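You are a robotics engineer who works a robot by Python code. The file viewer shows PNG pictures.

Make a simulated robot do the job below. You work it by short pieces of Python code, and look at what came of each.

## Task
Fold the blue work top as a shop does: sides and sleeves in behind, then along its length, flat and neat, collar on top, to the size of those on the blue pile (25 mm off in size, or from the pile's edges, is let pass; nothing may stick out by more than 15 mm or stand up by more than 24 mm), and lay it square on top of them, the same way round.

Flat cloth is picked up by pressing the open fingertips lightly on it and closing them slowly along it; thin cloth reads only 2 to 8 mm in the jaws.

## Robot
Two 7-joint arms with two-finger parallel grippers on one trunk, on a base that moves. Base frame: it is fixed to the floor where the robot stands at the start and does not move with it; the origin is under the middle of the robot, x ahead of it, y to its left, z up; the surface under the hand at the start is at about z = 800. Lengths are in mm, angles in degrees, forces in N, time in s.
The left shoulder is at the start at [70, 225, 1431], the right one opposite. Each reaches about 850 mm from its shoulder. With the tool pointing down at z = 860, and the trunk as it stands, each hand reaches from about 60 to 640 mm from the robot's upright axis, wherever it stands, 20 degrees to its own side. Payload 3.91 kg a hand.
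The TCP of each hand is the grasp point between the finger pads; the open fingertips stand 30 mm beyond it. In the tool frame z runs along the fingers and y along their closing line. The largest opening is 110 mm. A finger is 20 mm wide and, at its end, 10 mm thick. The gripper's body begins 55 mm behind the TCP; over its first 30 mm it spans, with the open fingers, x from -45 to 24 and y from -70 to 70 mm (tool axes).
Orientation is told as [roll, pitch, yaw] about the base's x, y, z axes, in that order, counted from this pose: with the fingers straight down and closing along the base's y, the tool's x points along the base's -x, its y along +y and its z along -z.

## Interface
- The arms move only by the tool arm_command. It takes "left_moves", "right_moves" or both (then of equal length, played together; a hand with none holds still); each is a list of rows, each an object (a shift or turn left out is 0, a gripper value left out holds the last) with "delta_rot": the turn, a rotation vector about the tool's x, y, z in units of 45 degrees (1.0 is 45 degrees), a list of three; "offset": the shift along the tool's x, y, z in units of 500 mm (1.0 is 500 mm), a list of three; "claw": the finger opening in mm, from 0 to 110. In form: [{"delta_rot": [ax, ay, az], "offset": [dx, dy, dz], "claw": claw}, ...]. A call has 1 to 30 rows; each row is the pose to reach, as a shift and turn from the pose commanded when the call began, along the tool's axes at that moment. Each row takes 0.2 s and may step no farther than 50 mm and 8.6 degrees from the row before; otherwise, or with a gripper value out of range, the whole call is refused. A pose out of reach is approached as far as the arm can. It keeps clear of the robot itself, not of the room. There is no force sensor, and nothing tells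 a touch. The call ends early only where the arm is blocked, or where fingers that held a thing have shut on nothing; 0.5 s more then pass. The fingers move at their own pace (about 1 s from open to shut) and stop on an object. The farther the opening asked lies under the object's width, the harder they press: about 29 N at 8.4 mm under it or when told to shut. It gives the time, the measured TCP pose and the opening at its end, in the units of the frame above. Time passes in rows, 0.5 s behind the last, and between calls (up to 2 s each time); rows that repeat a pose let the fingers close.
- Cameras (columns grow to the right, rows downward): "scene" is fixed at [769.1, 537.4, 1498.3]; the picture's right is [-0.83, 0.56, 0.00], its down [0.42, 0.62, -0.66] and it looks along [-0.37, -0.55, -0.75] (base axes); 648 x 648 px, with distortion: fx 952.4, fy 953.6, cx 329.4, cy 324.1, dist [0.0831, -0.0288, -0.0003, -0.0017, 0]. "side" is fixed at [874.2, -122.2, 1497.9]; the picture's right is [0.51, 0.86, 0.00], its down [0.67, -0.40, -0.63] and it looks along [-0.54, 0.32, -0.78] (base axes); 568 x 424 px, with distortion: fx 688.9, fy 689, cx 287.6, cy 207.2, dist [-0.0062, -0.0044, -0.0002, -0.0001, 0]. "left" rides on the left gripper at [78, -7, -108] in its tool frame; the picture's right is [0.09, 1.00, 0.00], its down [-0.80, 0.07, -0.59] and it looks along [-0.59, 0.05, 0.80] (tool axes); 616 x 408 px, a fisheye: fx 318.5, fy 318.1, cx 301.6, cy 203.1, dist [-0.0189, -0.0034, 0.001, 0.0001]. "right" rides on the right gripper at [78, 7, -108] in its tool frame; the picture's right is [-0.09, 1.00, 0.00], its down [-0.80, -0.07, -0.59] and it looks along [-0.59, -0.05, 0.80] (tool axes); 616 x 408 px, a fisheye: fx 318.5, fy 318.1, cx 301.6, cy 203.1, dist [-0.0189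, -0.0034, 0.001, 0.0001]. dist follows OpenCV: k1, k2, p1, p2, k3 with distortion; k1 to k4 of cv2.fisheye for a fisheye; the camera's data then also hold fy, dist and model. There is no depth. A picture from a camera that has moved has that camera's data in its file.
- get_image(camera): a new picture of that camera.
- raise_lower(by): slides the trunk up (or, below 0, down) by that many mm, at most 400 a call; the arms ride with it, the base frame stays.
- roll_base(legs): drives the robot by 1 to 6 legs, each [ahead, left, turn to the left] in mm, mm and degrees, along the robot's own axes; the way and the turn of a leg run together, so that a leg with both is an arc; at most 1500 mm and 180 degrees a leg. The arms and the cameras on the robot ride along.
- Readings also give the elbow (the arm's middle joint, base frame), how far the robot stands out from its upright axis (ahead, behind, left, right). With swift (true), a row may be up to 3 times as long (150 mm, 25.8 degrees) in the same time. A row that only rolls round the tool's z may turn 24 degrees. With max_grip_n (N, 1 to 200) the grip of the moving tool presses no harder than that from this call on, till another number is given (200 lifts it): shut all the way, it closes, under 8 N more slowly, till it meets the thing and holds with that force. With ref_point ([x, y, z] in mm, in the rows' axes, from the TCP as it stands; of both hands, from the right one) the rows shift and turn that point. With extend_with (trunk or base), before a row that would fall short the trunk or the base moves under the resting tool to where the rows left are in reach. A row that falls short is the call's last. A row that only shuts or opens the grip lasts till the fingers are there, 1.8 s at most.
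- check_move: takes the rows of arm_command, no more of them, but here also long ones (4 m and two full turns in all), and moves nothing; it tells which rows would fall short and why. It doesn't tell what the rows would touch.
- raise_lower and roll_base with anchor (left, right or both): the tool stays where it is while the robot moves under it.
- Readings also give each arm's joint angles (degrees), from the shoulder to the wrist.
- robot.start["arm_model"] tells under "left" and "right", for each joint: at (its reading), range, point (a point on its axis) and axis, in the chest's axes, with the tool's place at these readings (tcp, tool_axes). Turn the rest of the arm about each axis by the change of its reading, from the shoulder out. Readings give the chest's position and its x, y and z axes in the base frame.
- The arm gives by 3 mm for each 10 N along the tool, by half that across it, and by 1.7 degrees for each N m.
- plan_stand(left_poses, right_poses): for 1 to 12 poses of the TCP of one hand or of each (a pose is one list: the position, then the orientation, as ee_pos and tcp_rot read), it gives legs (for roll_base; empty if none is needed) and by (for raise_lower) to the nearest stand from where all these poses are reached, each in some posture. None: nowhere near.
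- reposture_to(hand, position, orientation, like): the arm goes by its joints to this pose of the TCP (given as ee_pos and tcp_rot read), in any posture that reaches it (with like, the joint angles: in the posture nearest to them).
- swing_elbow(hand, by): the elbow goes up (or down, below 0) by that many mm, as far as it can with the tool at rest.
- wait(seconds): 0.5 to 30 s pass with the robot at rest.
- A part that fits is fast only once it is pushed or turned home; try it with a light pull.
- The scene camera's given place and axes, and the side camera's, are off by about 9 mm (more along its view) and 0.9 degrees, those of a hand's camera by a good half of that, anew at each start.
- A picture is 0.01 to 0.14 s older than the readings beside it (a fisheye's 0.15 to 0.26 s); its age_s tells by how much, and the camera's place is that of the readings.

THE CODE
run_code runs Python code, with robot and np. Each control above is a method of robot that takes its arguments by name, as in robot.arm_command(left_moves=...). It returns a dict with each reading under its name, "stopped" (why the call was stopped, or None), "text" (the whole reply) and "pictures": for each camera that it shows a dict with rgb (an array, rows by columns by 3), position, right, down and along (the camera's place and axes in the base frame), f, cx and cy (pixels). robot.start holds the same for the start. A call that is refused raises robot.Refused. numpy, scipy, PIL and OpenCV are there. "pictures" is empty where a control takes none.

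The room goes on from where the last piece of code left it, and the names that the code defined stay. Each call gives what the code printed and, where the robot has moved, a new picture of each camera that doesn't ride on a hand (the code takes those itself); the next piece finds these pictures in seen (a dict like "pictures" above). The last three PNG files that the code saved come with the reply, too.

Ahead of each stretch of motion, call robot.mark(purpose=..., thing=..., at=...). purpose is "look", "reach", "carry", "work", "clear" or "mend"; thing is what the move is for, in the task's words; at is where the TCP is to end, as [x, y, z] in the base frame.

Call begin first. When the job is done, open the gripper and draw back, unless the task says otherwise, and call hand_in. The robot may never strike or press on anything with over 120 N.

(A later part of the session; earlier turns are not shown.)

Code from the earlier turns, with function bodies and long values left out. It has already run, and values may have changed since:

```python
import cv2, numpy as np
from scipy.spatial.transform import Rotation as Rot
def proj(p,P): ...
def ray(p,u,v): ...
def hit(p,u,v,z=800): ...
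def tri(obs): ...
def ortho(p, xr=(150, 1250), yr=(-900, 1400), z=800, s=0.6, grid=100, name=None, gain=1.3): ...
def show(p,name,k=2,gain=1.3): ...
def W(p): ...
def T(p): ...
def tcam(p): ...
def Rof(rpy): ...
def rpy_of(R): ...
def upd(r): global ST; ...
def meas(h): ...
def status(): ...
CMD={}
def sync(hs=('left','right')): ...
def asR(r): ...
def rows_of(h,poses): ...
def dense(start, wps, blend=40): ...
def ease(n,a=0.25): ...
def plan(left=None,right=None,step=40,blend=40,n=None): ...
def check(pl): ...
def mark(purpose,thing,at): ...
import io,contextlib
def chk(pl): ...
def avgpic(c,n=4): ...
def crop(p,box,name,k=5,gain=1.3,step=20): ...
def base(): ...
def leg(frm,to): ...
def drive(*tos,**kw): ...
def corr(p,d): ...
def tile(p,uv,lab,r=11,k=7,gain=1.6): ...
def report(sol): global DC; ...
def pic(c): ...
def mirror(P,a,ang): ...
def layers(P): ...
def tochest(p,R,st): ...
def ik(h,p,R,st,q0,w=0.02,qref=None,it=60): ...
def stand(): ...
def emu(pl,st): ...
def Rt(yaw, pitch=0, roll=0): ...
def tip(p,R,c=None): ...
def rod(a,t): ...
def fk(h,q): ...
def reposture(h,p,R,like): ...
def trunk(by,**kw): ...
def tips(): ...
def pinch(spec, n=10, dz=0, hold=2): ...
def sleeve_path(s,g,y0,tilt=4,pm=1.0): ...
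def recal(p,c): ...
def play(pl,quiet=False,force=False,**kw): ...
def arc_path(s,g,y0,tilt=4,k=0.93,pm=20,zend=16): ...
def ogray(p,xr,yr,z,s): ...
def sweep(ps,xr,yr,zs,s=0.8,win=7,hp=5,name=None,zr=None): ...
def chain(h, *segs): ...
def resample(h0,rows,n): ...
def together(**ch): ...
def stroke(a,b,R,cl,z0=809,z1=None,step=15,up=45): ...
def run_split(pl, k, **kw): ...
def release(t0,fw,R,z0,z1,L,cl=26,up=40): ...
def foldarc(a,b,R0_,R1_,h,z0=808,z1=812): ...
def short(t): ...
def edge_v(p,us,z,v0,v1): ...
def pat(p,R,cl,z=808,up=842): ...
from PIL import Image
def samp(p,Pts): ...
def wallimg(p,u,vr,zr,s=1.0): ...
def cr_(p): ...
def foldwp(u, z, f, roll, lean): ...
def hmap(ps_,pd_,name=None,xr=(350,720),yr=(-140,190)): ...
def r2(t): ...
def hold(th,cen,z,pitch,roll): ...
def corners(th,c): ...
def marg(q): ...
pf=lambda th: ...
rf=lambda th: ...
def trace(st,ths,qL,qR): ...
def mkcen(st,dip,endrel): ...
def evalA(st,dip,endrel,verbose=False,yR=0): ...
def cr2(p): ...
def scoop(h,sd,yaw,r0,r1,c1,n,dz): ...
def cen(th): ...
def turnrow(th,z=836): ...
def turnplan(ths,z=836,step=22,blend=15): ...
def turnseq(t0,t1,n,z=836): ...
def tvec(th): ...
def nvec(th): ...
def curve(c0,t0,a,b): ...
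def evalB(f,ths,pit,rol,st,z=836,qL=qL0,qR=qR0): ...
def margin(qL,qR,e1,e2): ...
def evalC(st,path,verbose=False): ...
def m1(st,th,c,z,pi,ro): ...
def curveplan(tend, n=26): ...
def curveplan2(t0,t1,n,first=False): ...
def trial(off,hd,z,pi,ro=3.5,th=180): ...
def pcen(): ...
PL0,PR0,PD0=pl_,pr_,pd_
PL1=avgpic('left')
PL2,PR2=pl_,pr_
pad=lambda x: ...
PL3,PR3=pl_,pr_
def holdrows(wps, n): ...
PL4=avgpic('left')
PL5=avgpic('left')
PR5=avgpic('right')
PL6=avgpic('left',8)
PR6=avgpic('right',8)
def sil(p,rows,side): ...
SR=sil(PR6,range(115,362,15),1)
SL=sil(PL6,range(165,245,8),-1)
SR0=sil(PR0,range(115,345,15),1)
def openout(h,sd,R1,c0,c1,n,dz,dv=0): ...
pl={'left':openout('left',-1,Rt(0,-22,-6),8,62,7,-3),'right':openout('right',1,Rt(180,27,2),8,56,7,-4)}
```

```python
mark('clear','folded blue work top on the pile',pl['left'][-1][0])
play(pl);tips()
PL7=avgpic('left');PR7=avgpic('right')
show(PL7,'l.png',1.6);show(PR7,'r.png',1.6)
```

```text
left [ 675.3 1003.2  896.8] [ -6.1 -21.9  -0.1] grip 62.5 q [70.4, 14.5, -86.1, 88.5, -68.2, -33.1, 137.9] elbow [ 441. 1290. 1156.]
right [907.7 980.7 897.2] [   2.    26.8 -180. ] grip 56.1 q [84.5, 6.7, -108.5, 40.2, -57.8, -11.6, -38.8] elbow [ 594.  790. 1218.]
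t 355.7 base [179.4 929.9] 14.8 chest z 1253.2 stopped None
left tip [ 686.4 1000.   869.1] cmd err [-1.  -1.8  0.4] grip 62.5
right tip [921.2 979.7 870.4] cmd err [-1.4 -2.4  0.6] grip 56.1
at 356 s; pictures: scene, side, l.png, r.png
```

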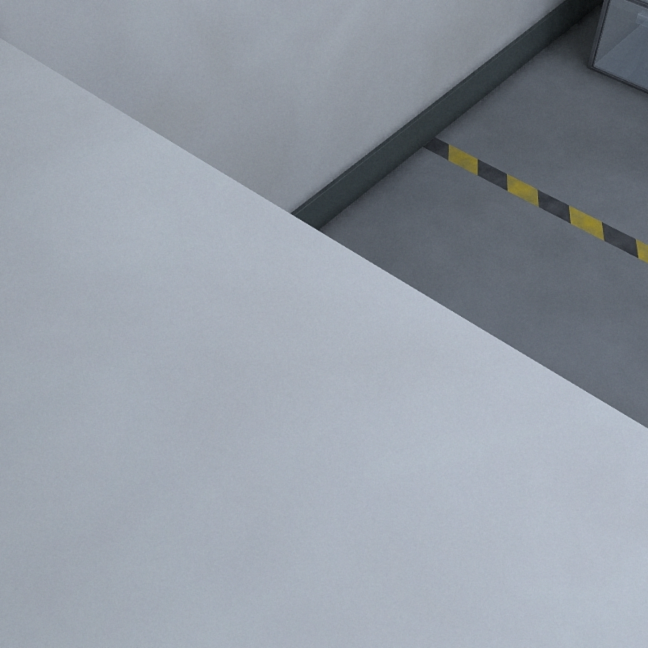

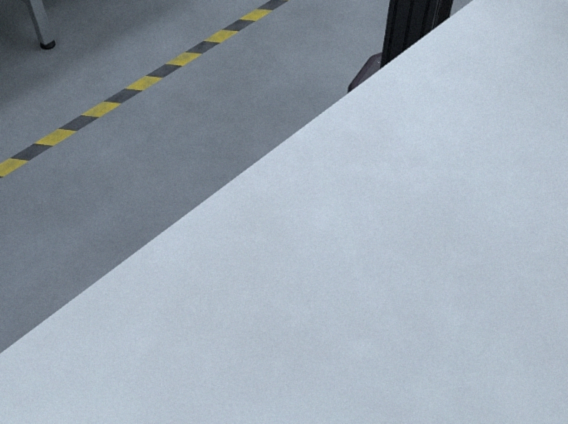

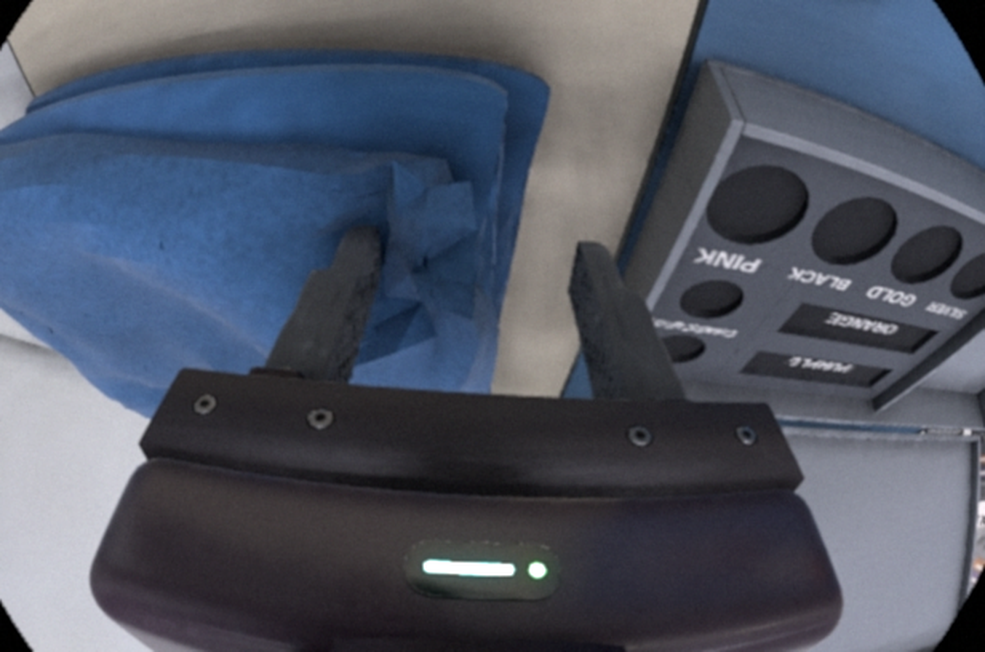

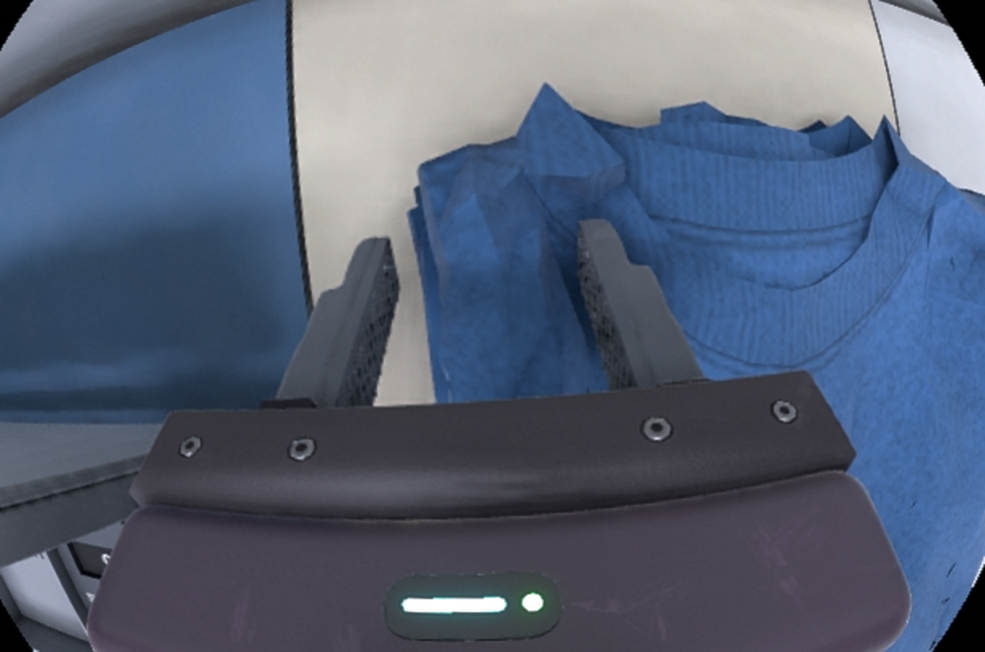

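```python
L=CMD['left'];Rr=CMD['right']
pl=plan(left=[(L[0]+np.array([-10,0,45]),L[1],70),tip((665,975,960),Rt(0,-20,-2),80)],
        right=[(Rr[0]+np.array([-12,-2,45]),Rr[1],64),tip((895,935,975),Rt(180,18,0),80)],step=30,blend=25)
print(chk(pl))
mark('clear','folded blue work top on the pile',tip((660,860,975),Rt(0,-18,0))[0])
play(pl,quiet=True)
PLa=avgpic('left',6);PRa=avgpic('right',6)
pl=plan(left=[tip((660,860,968),Rt(0,-19,0),80)],right=[tip((890,825,990),Rt(180,12,0),80)],step=35)
print(chk(pl))
play(pl)
PLb=avgpic('left',6);PRb=avgpic('right',6)
Image.fromarray(np.clip(np.vstack([np.hstack([PLa['rgb'],PLb['rgb']]),np.hstack([PRa['rgb'],PRb['rgb']])])*1.3,0,255).astype(np.uint8)).save('a.png')
show(PLb,'l.png',1.8);show(PRb,'r.png',1.8)
```

```text
every row is in reach
every row is in reach
left [649.3 858.  996.3] [  0.  -19.2  -0.1] grip 78.5 q [97.7, -17.2, -98.1, 75.6, -77.7, -9.4, 168.0] elbow [ 483. 1131. 1289.]
right [ 882.6  823.5 1019.4] [  -0.3   12.2 -179.8] grip 80.9 q [104.9, 31.9, -114.4, 62.8, -71.9, 9.9, -43.4] elbow [ 587.  657. 1314.]
t 360.0 base [179.4 930. ] 14.8 chest z 1253.6 stopped None
at 360 s; pictures: scene, side, a.png, l.png, r.png
```

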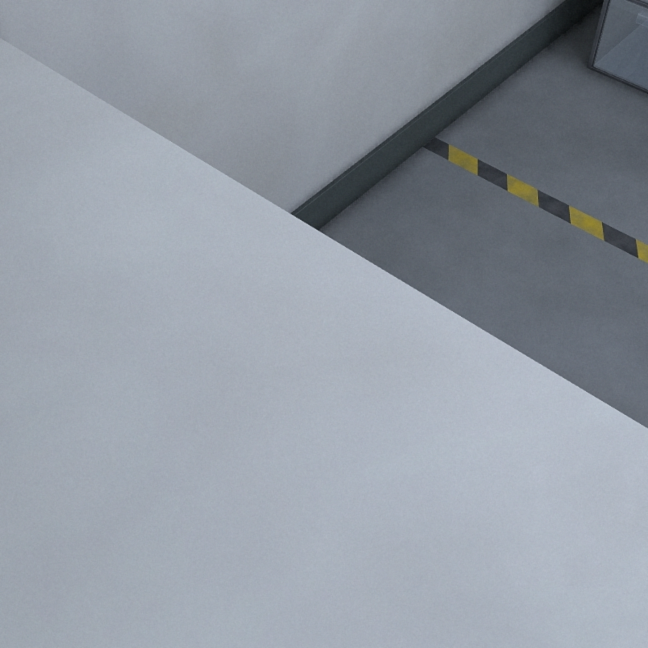

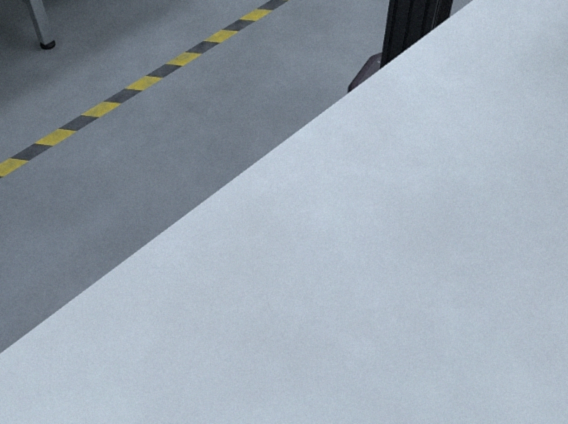

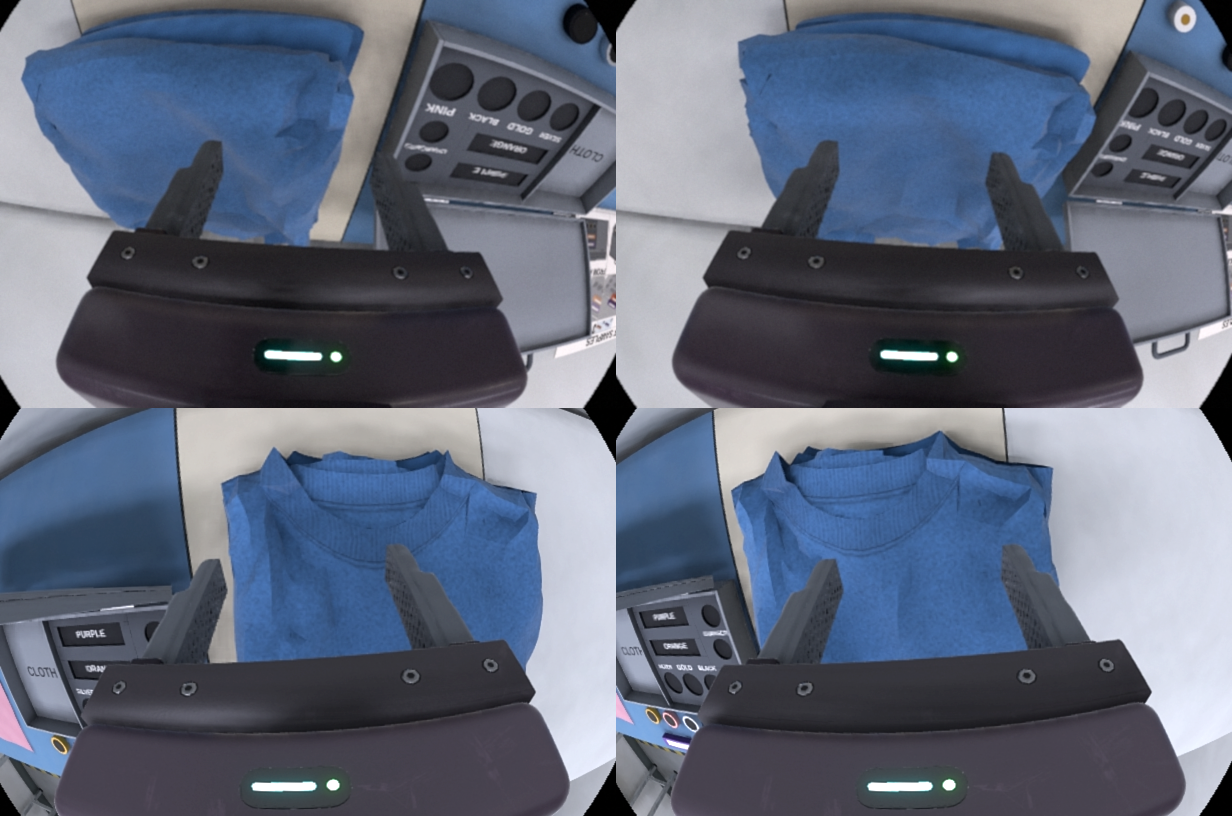

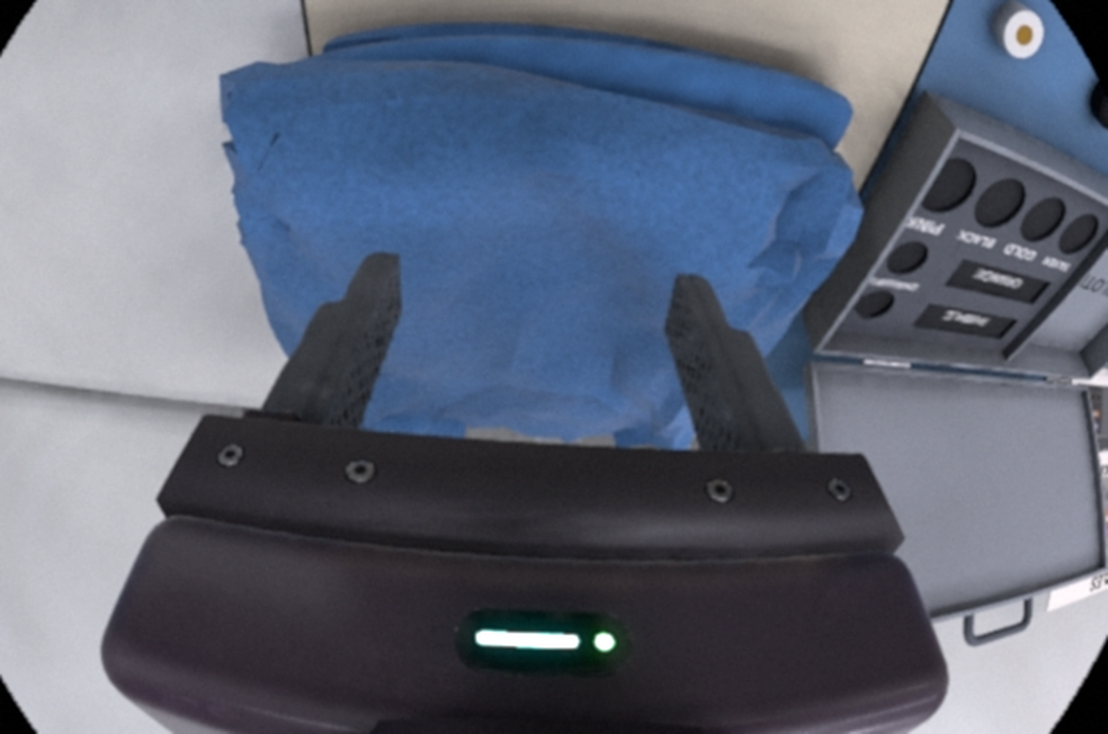

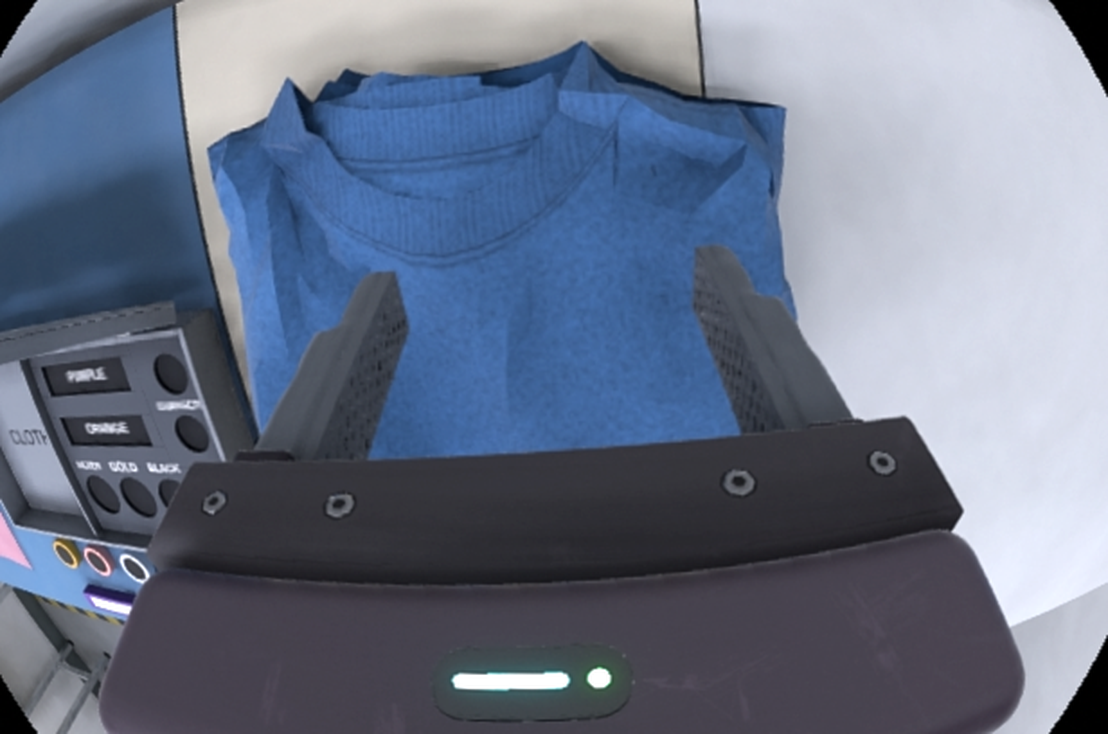

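```python
def gmask(p):
    # blank out the gripper (dark, grey) so that it cannot match
    return p
with contextlib.redirect_stdout(io.StringIO()):
    ZL,QL=sweep([PLa,PLb],(610,1000),(690,1050),np.arange(840,925,1.0),s=1.6,win=9,hp=6,name='z1.png')
    ZR,QR=sweep([PRa,PRb],(610,1000),(690,1050),np.arange(840,925,1.0),s=1.6,win=9,hp=6,name='z2.png')
Image.fromarray(np.hstack([np.array(Image.open('z1.png')),np.array(Image.open('z2.png'))])).save('z.png')
ims=[ortho(p,(600,1000),(680,1060),z=880,s=1.3,grid=50,gain=1.3) for p in (PLa,PLb,PRa,PRb)]
Image.fromarray(np.vstack([np.hstack(ims[2:]),np.hstack(ims[:2])])).save('o.png')
show(PLa,'l.png',1.8);show(PRa,'r.png',1.8)
Image.open('z.png').save('z3.png')
```

```text
at 360 s; pictures: l.png, r.png, z3.png
```

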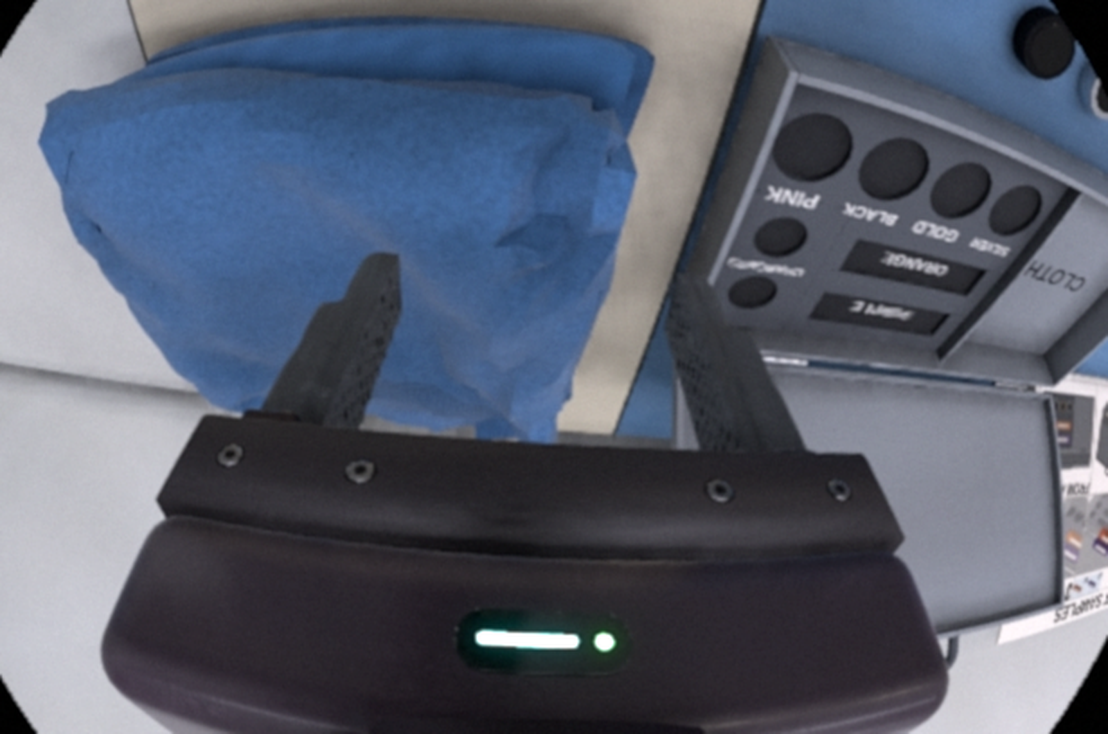

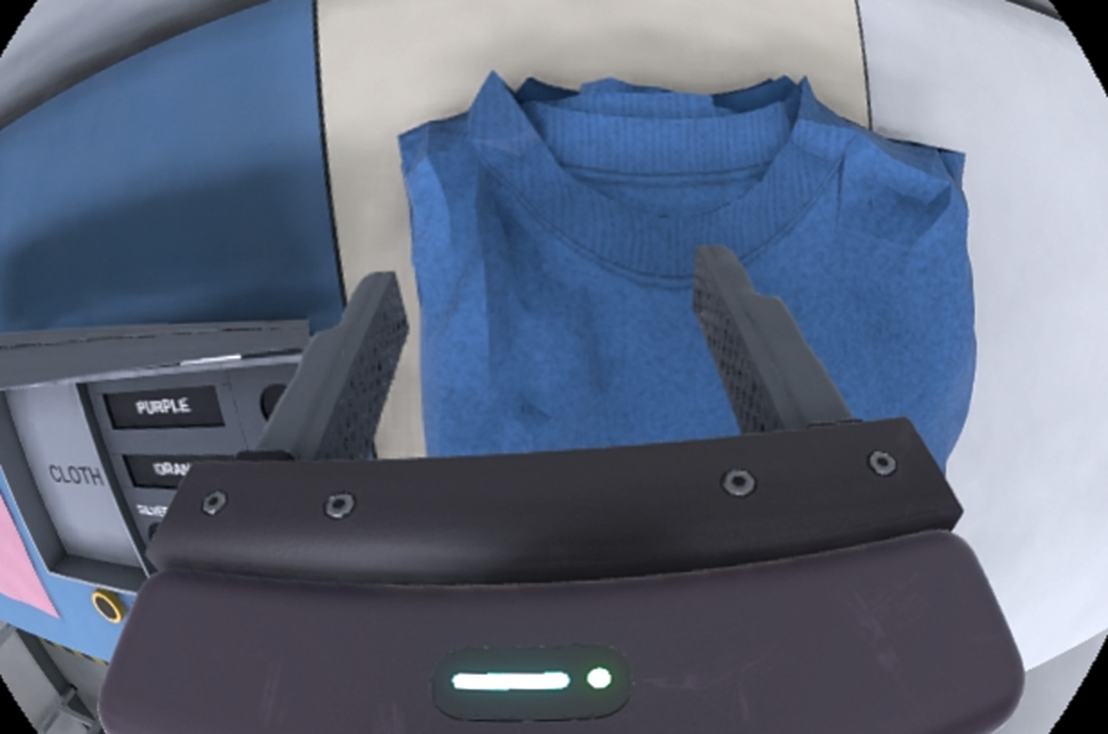

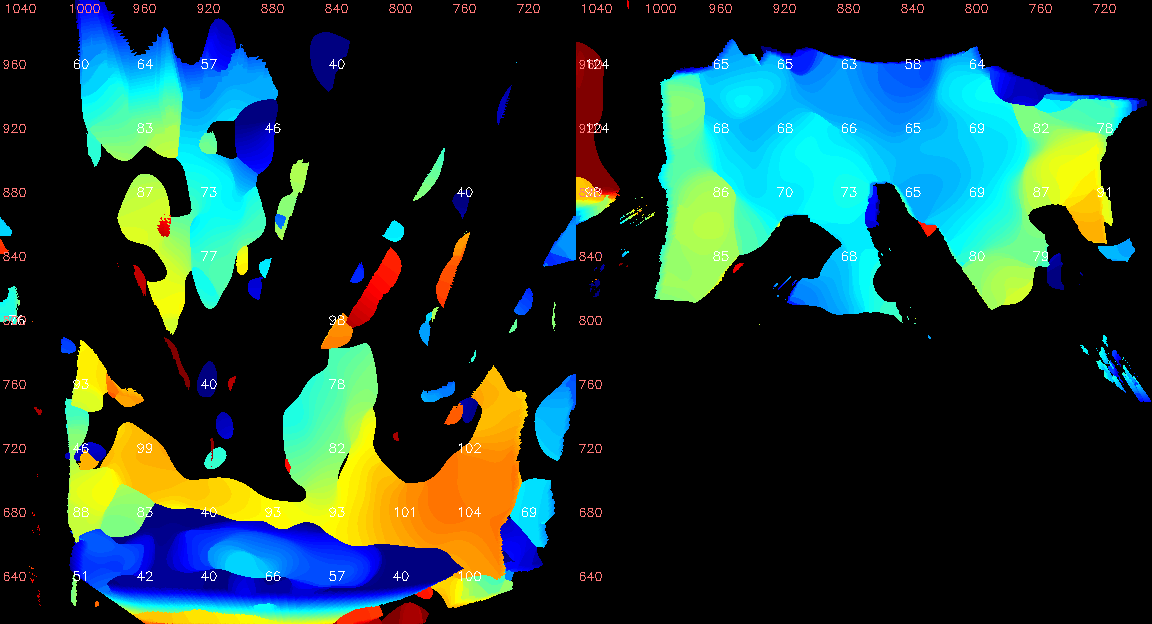

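View o.png

```text
The path o.png is not an absolute path, it should start with `/`. Maybe you meant /o.png?
```

```python
import os;print(os.getcwd())
k=1.8
for nm,a,b in [('neck tip L',(493,71),(288,78)),('neck tip R',(804,76),(584,41)),('hem corner R',(965,153),(786,107)),('hem corner L',(399,135),(208,148)),('hem step',(712,95),(479,77)),('shoulder R lump',(951,183),(747,145))]:
    print(nm,np.round(tri([(PRa,a[0]/k,a[1]/k),(PRb,b[0]/k,b[1]/k)])[0],1))
for nm,a,b in [('fold corner R',(48,103),(220,76)),('fold corner R2',(38,141),(221,120)),('mark',(70,160),(275,138)),('left lump',(636,177),(863,209)),('fold corner L',(590,97),(826,140)),('pile low L',(655,57),(851,104)),('crease',(497,243),(748,264))]:
    r=tri([(PLa,a[0]/k,a[1]/k),(PLb,b[0]/k,b[1]/k)]);print(nm,np.round(r[0],1),np.round(r[1][0],1))
Image.open('o.png').save('o2.png')
```

```text
/workdir/runs/start0
neck tip L [977.9 954.3 851.4]
neck tip R [971.7 800.4 855.3]
hem corner R [937.4 704.4 867.5]
hem corner L [949.7 997.4 873. ]
hem step [958.6 851.8 859.5]
shoulder R lump [919.4 733.2 889.1]
fold corner R [636.1 719.2 872.3] [-0.  0.]
fold corner R2 [643.6 730.6 897.2] [0.  0.5]
mark [652.9 755.4 902.1] [-0.1 -1.3]
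left lump [ 674.2 1007.9  885.3] [ 0.1 -1.4]
fold corner L [654.8 987.4 861.4] [ 0.  -0.2]
pile low L [ 650.2 1016.7  822.7] [ 0.1 -0.2]
crease [706.7 955.5 898.5] [ 0.  -0.2]
at 360 s; pictures: o2.png
```

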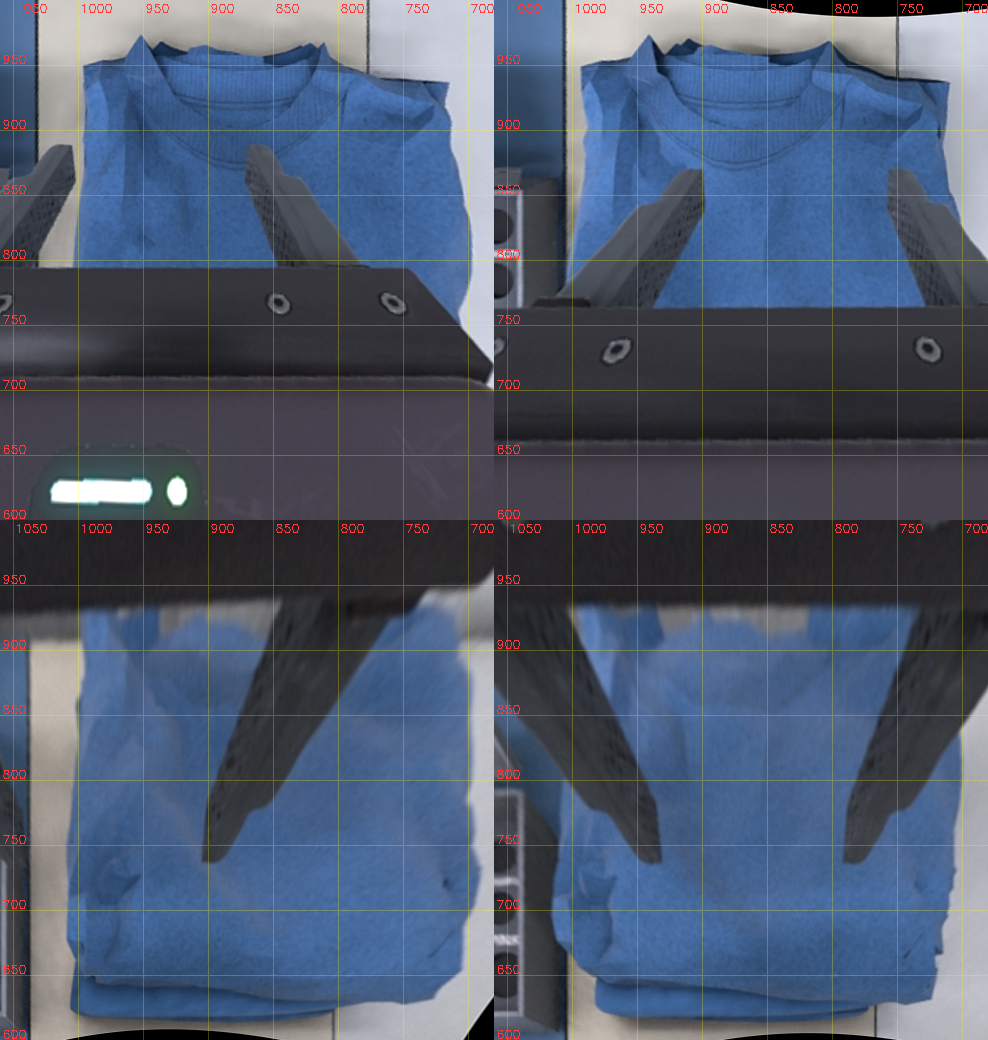

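```python
pl=plan(right=[tip((870,740,975),Rt(130,4,0),105),tip((856,668,915),Rt(90,0,0),108)],step=40,blend=50)
print(chk(pl))
mark('reach','folded blue work top (its overhanging side edge)',(856,690,884))
play(pl)
PRc=avgpic('right',6)
show(PRc,'r.png',1.8)
ortho(PRc,(600,1000),(660,1040),z=875,s=2,grid=20,gain=1.3,name='o.png')
print(np.round(PRc['position']))
```

```text
every row is in reach
left [649.2 857.5 996.4] [  0.  -19.2  -0.2] grip 78.5 q [97.7, -17.1, -98.0, 75.7, -77.7, -9.4, 168.0] elbow [ 484. 1132. 1288.]
right [855.3 666.1 945.3] [ 0.   0.1 89.9] grip 106.9 q [96.6, 43.1, -115.4, 52.7, -75.8, 16.1, 25.5] elbow [ 574.  603. 1272.]
t 363.9 base [179.4 929.9] 14.8 chest z 1253.2 stopped None
[ 848.  592. 1053.]
at 364 s; pictures: scene, side, r.png, o.png
```

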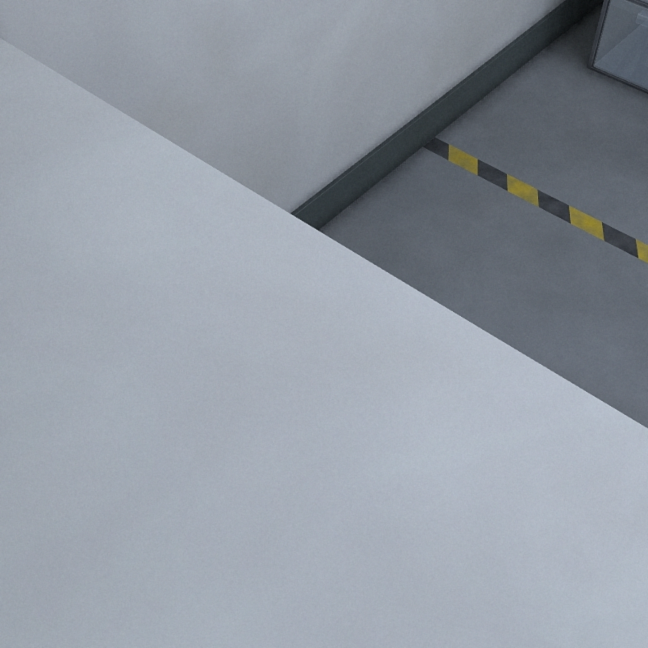

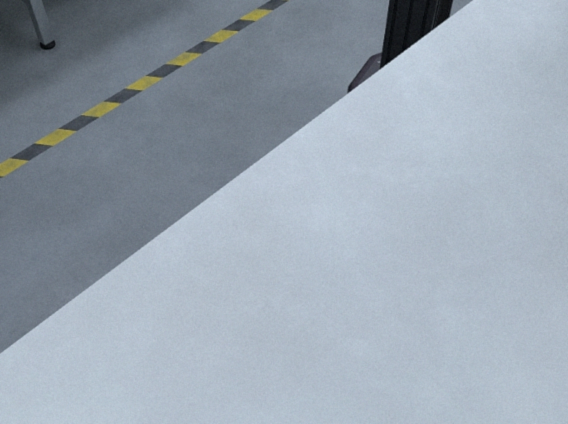

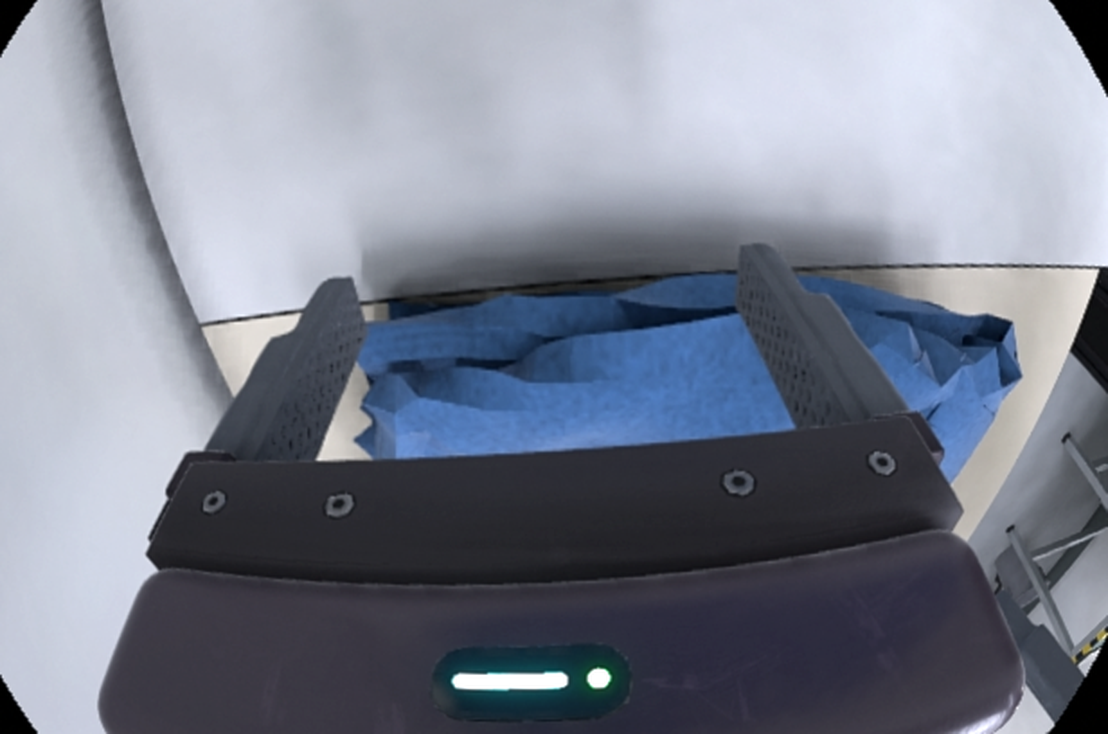

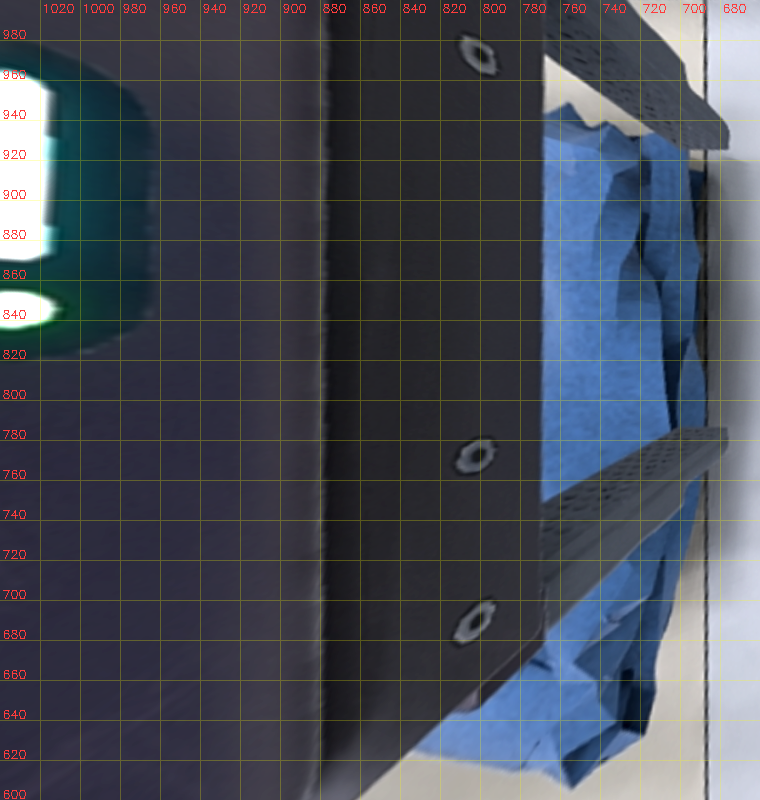

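```python
Rp=Rt(90,0,0)
a,b=chain('right',('go',[tip((846,676,860),Rp,108),tip((845,688,840),Rp,108)],25,12),('go',[tip((845,708,843),Rp,108),tip((845,718,852),Rp,108)],6,5))
pl={'right':a+b}
print(chk(pl))
mark('work','folded blue work top (pat its side edge flush)',(845,718,882))
play(pl,quiet=True);tips()
PRd=avgpic('right',6);PLd=avgpic('left',6)
show(PRd,'r.png',1.8);show(PLd,'l.png',1.8)
```

```text
every row is in reach
left tip [659.  857.5 968.1] cmd err [-1.1 -2.5  0. ] grip 78.5
right tip [843.6 715.7 852.1] cmd err [-1.4 -2.2  0.1] grip 106.8
at 367 s; pictures: scene, side, r.png, l.png
```

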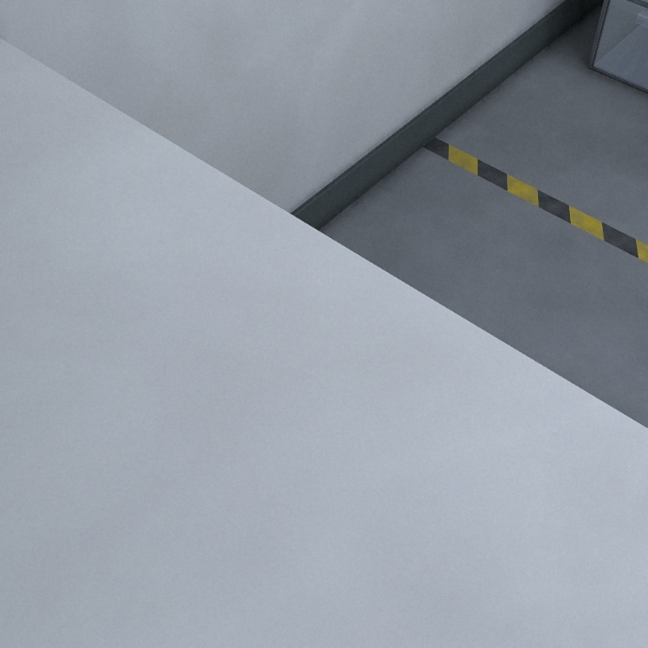

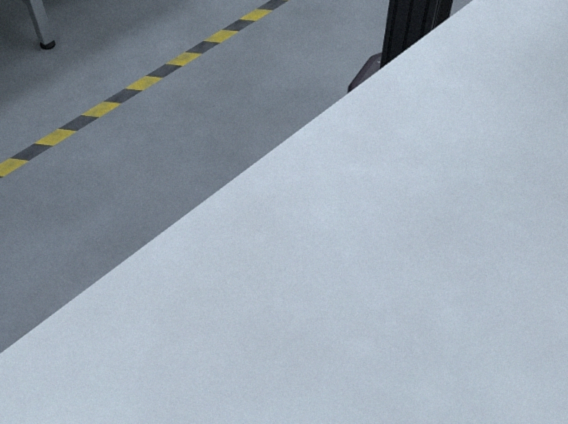

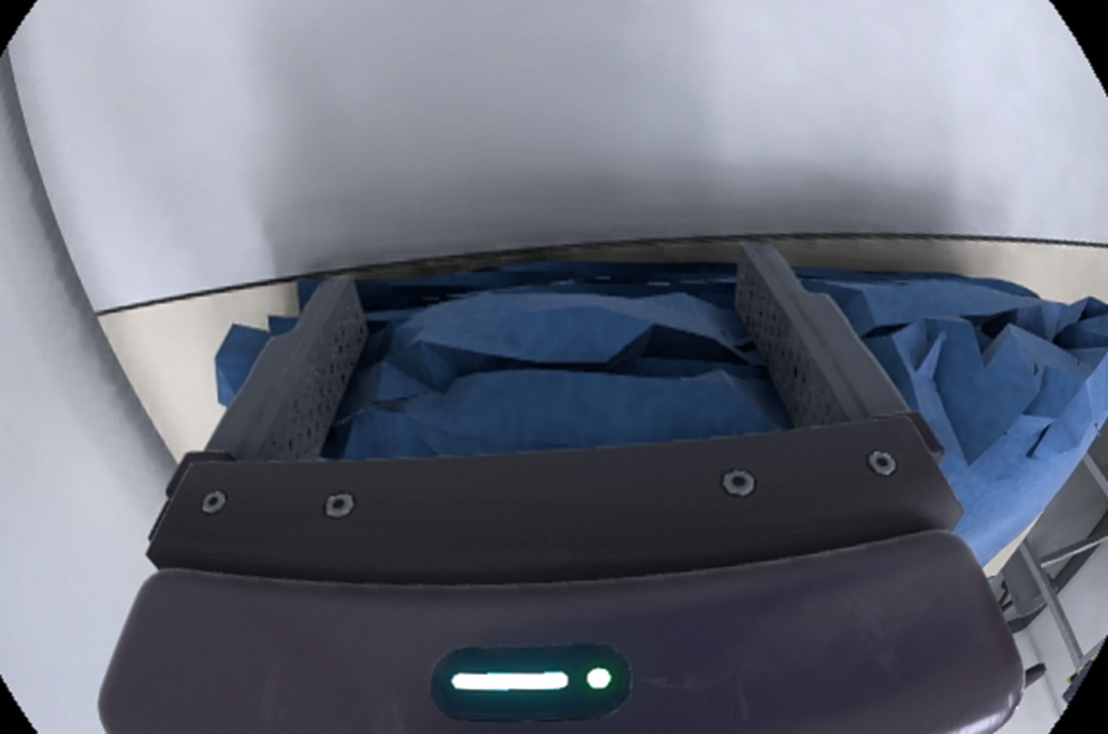

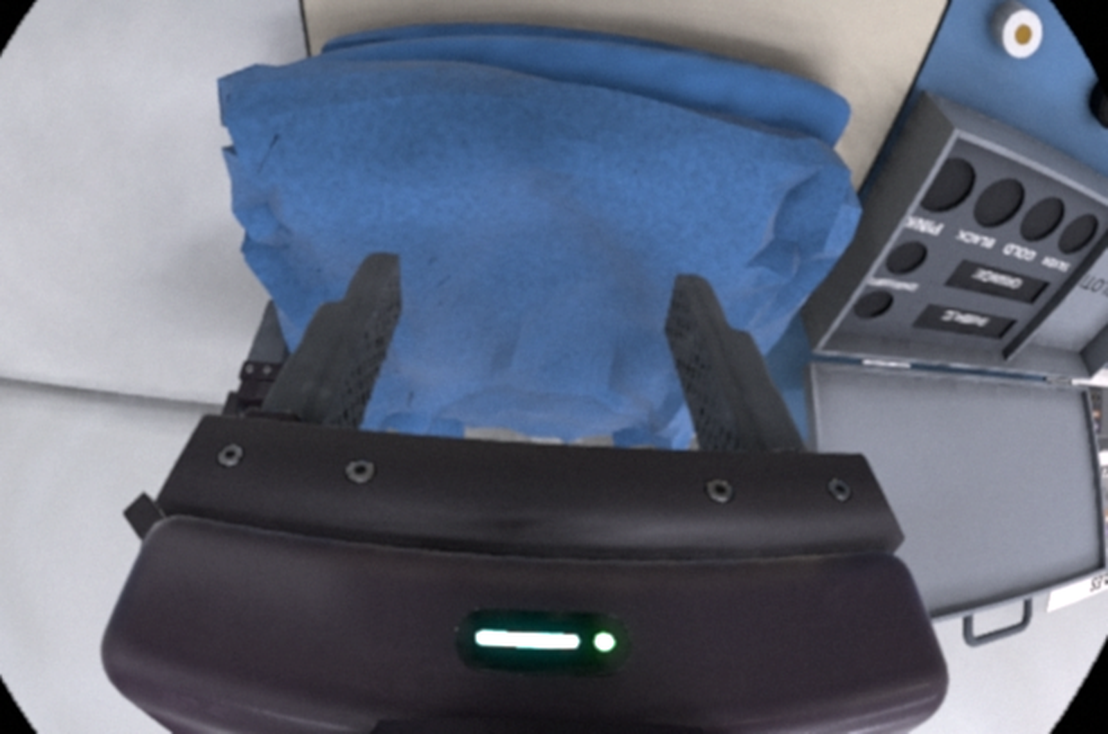

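```python
pl=plan(right=[tip((845,690,856),Rp,108),tip((835,695,935),Rt(90,0,0),100)],step=30,blend=15)
mark('reach','folded blue work top (its fold end, to press it flat)',(705,745,965))
play(pl,quiet=True)
PRe=avgpic('right',6)
pl=plan(right=[tip((745,735,945),Rt(90,0,0),100)],step=35)
play(pl)
PRf=avgpic('right',6);PLf=avgpic('left',6)
show(PRe,'l.png',1.8);show(PRf,'r.png',1.8)
with contextlib.redirect_stdout(io.StringIO()):
    Z,Q=sweep([PRe,PRf],(610,1000),(680,840),np.arange(835,925,1.0),s=2,win=7,hp=5,name='z1.png')
ims=[ortho(p,(610,1000),(680,840),z=865,s=1.6,grid=20,gain=1.3) for p in (PRc,PRe,PRf)]
Image.fromarray(np.hstack(ims+[np.array(Image.open('z1.png'))[:ims[0].shape[0]]])).save('o.png')
```

```text
left [649.3 857.6 996.2] [  0.  -19.2  -0.2] grip 78.5 q [97.7, -17.1, -98.0, 75.5, -77.7, -9.3, 167.9] elbow [ 484. 1132. 1288.]
right [743.5 733.1 974.9] [-0.1 -0.2 90. ] grip 98.9 q [110.0, 55.9, -120.0, 94.7, -75.7, 9.8, 51.9] elbow [ 532.  543. 1306.]
t 369.8 base [179.4 929.9] 14.8 chest z 1253.1 stopped None
at 370 s; pictures: scene, side, r.png, z1.png, o.png
```

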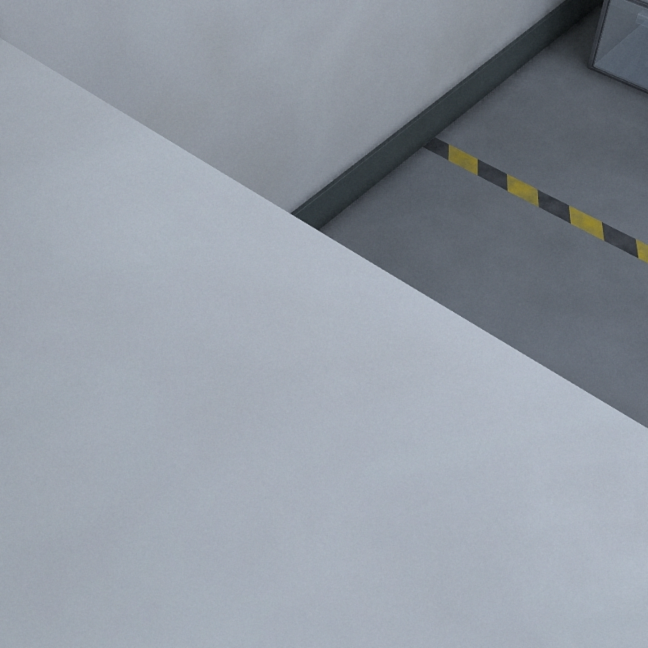

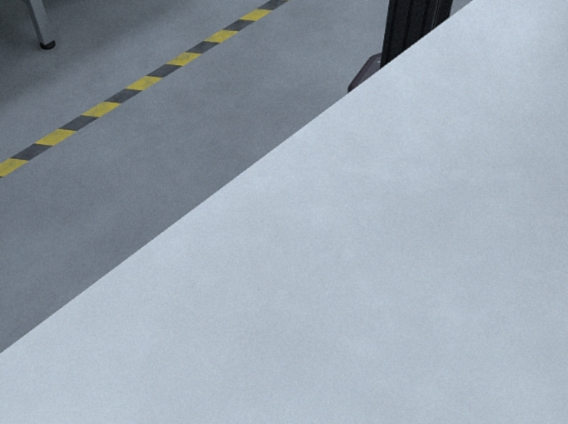

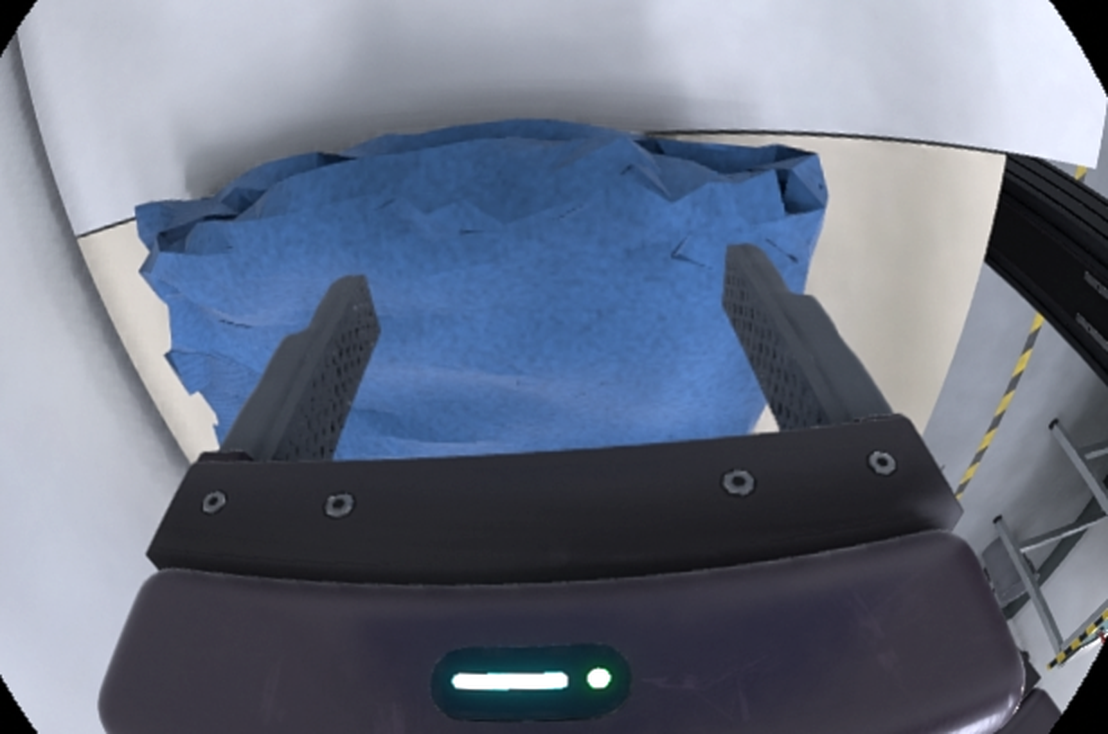

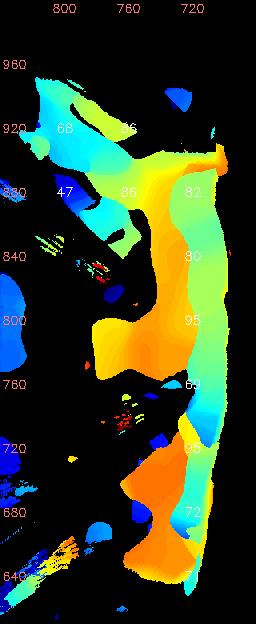

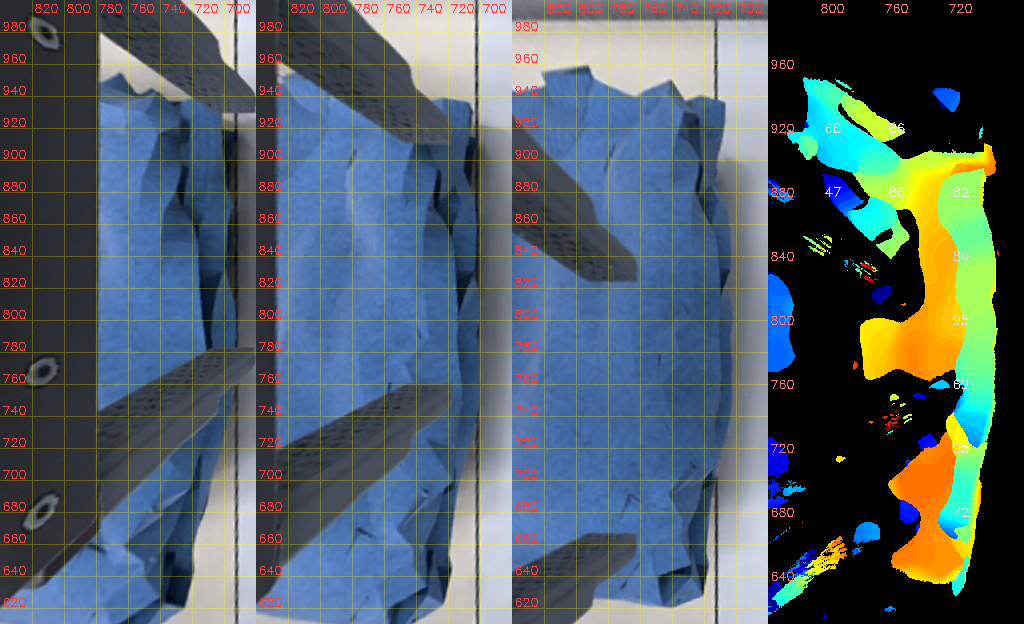

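```python
pl=plan(left=[tip((690,980,965),Rt(-45,-20,0),95),tip((705,1052,925),Rt(-90,-24,0),105)],step=40,blend=60)
print(chk(pl))
pl2=chain('left',('rows',pl['left']),('go',[tip((765,1052,922),Rt(-90,-24,0),105)],30))
print(chk({'left':pl2[0]+pl2[1]}))
st=tuple(float(x) for x in stand())
p,R,c=pl2[1][-1]
q,e,P=ik('left',p,R,st,np.array([80,20,-95,80,-70,-10,70.]));print(np.round(q),e);print(np.round(P))
```

```text
every row is in reach
every row is in reach
[ 86.   3. -98.  43. -71.  25.  28.] 7.86211543405946e-05
[[ 212. 1100. 1254.]
 [ 195. 1168. 1254.]
 [ 280. 1196. 1249.]
 [ 485. 1243. 1234.]
 [ 750. 1143. 1196.]
 [ 765. 1141. 1123.]
 [ 765. 1119. 1073.]]
at 370 s; pictures: scene, side
```

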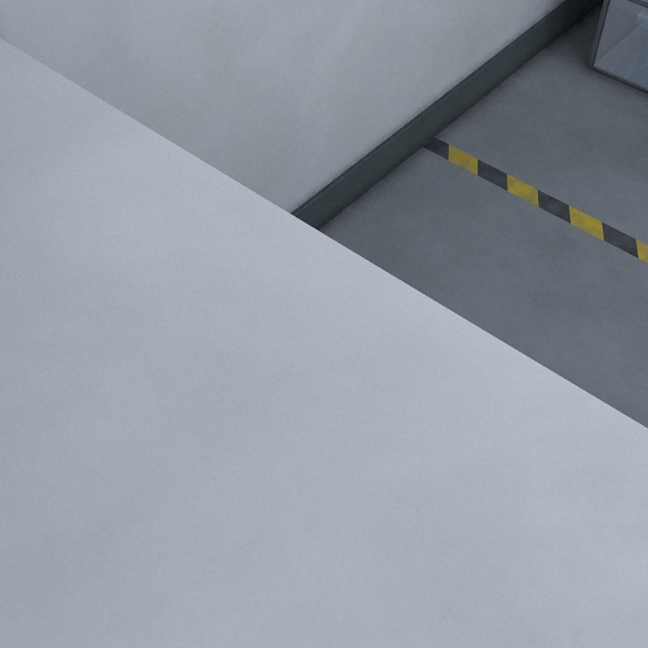

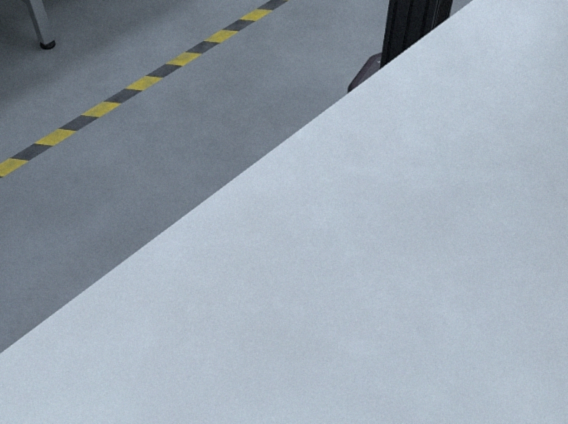

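```python
mark('look','folded blue work top (its left edge, both halves)',pl2[1][-1][0])
play({'left':pl2[0]},quiet=True)
PLg=avgpic('left',6)
play({'left':pl2[1]})
PLh=avgpic('left',6)
show(PLg,'l.png',1.8);show(PLh,'r.png',1.8)
print(np.round(PLg['position']),np.round(PLh['position']))
```

```text
left [ 764.6 1062.4  949.6] [  0.  -24.  -90.1] grip 104.5 q [96.7, 3.9, -121.0, 53.2, -49.4, 41.1, 47.4] elbow [ 475. 1244. 1279.]
right [743.  733.  975.5] [-0.1 -0.2 90. ] grip 98.9 q [110.1, 56.3, -119.9, 94.8, -75.7, 9.7, 51.7] elbow [ 530.  542. 1306.]
t 375.2 base [179.4 929.9] 14.8 chest z 1253.4 stopped None
[ 701. 1182. 1023.] [ 761. 1183. 1020.]
at 375 s; pictures: scene, side, l.png, r.png
```

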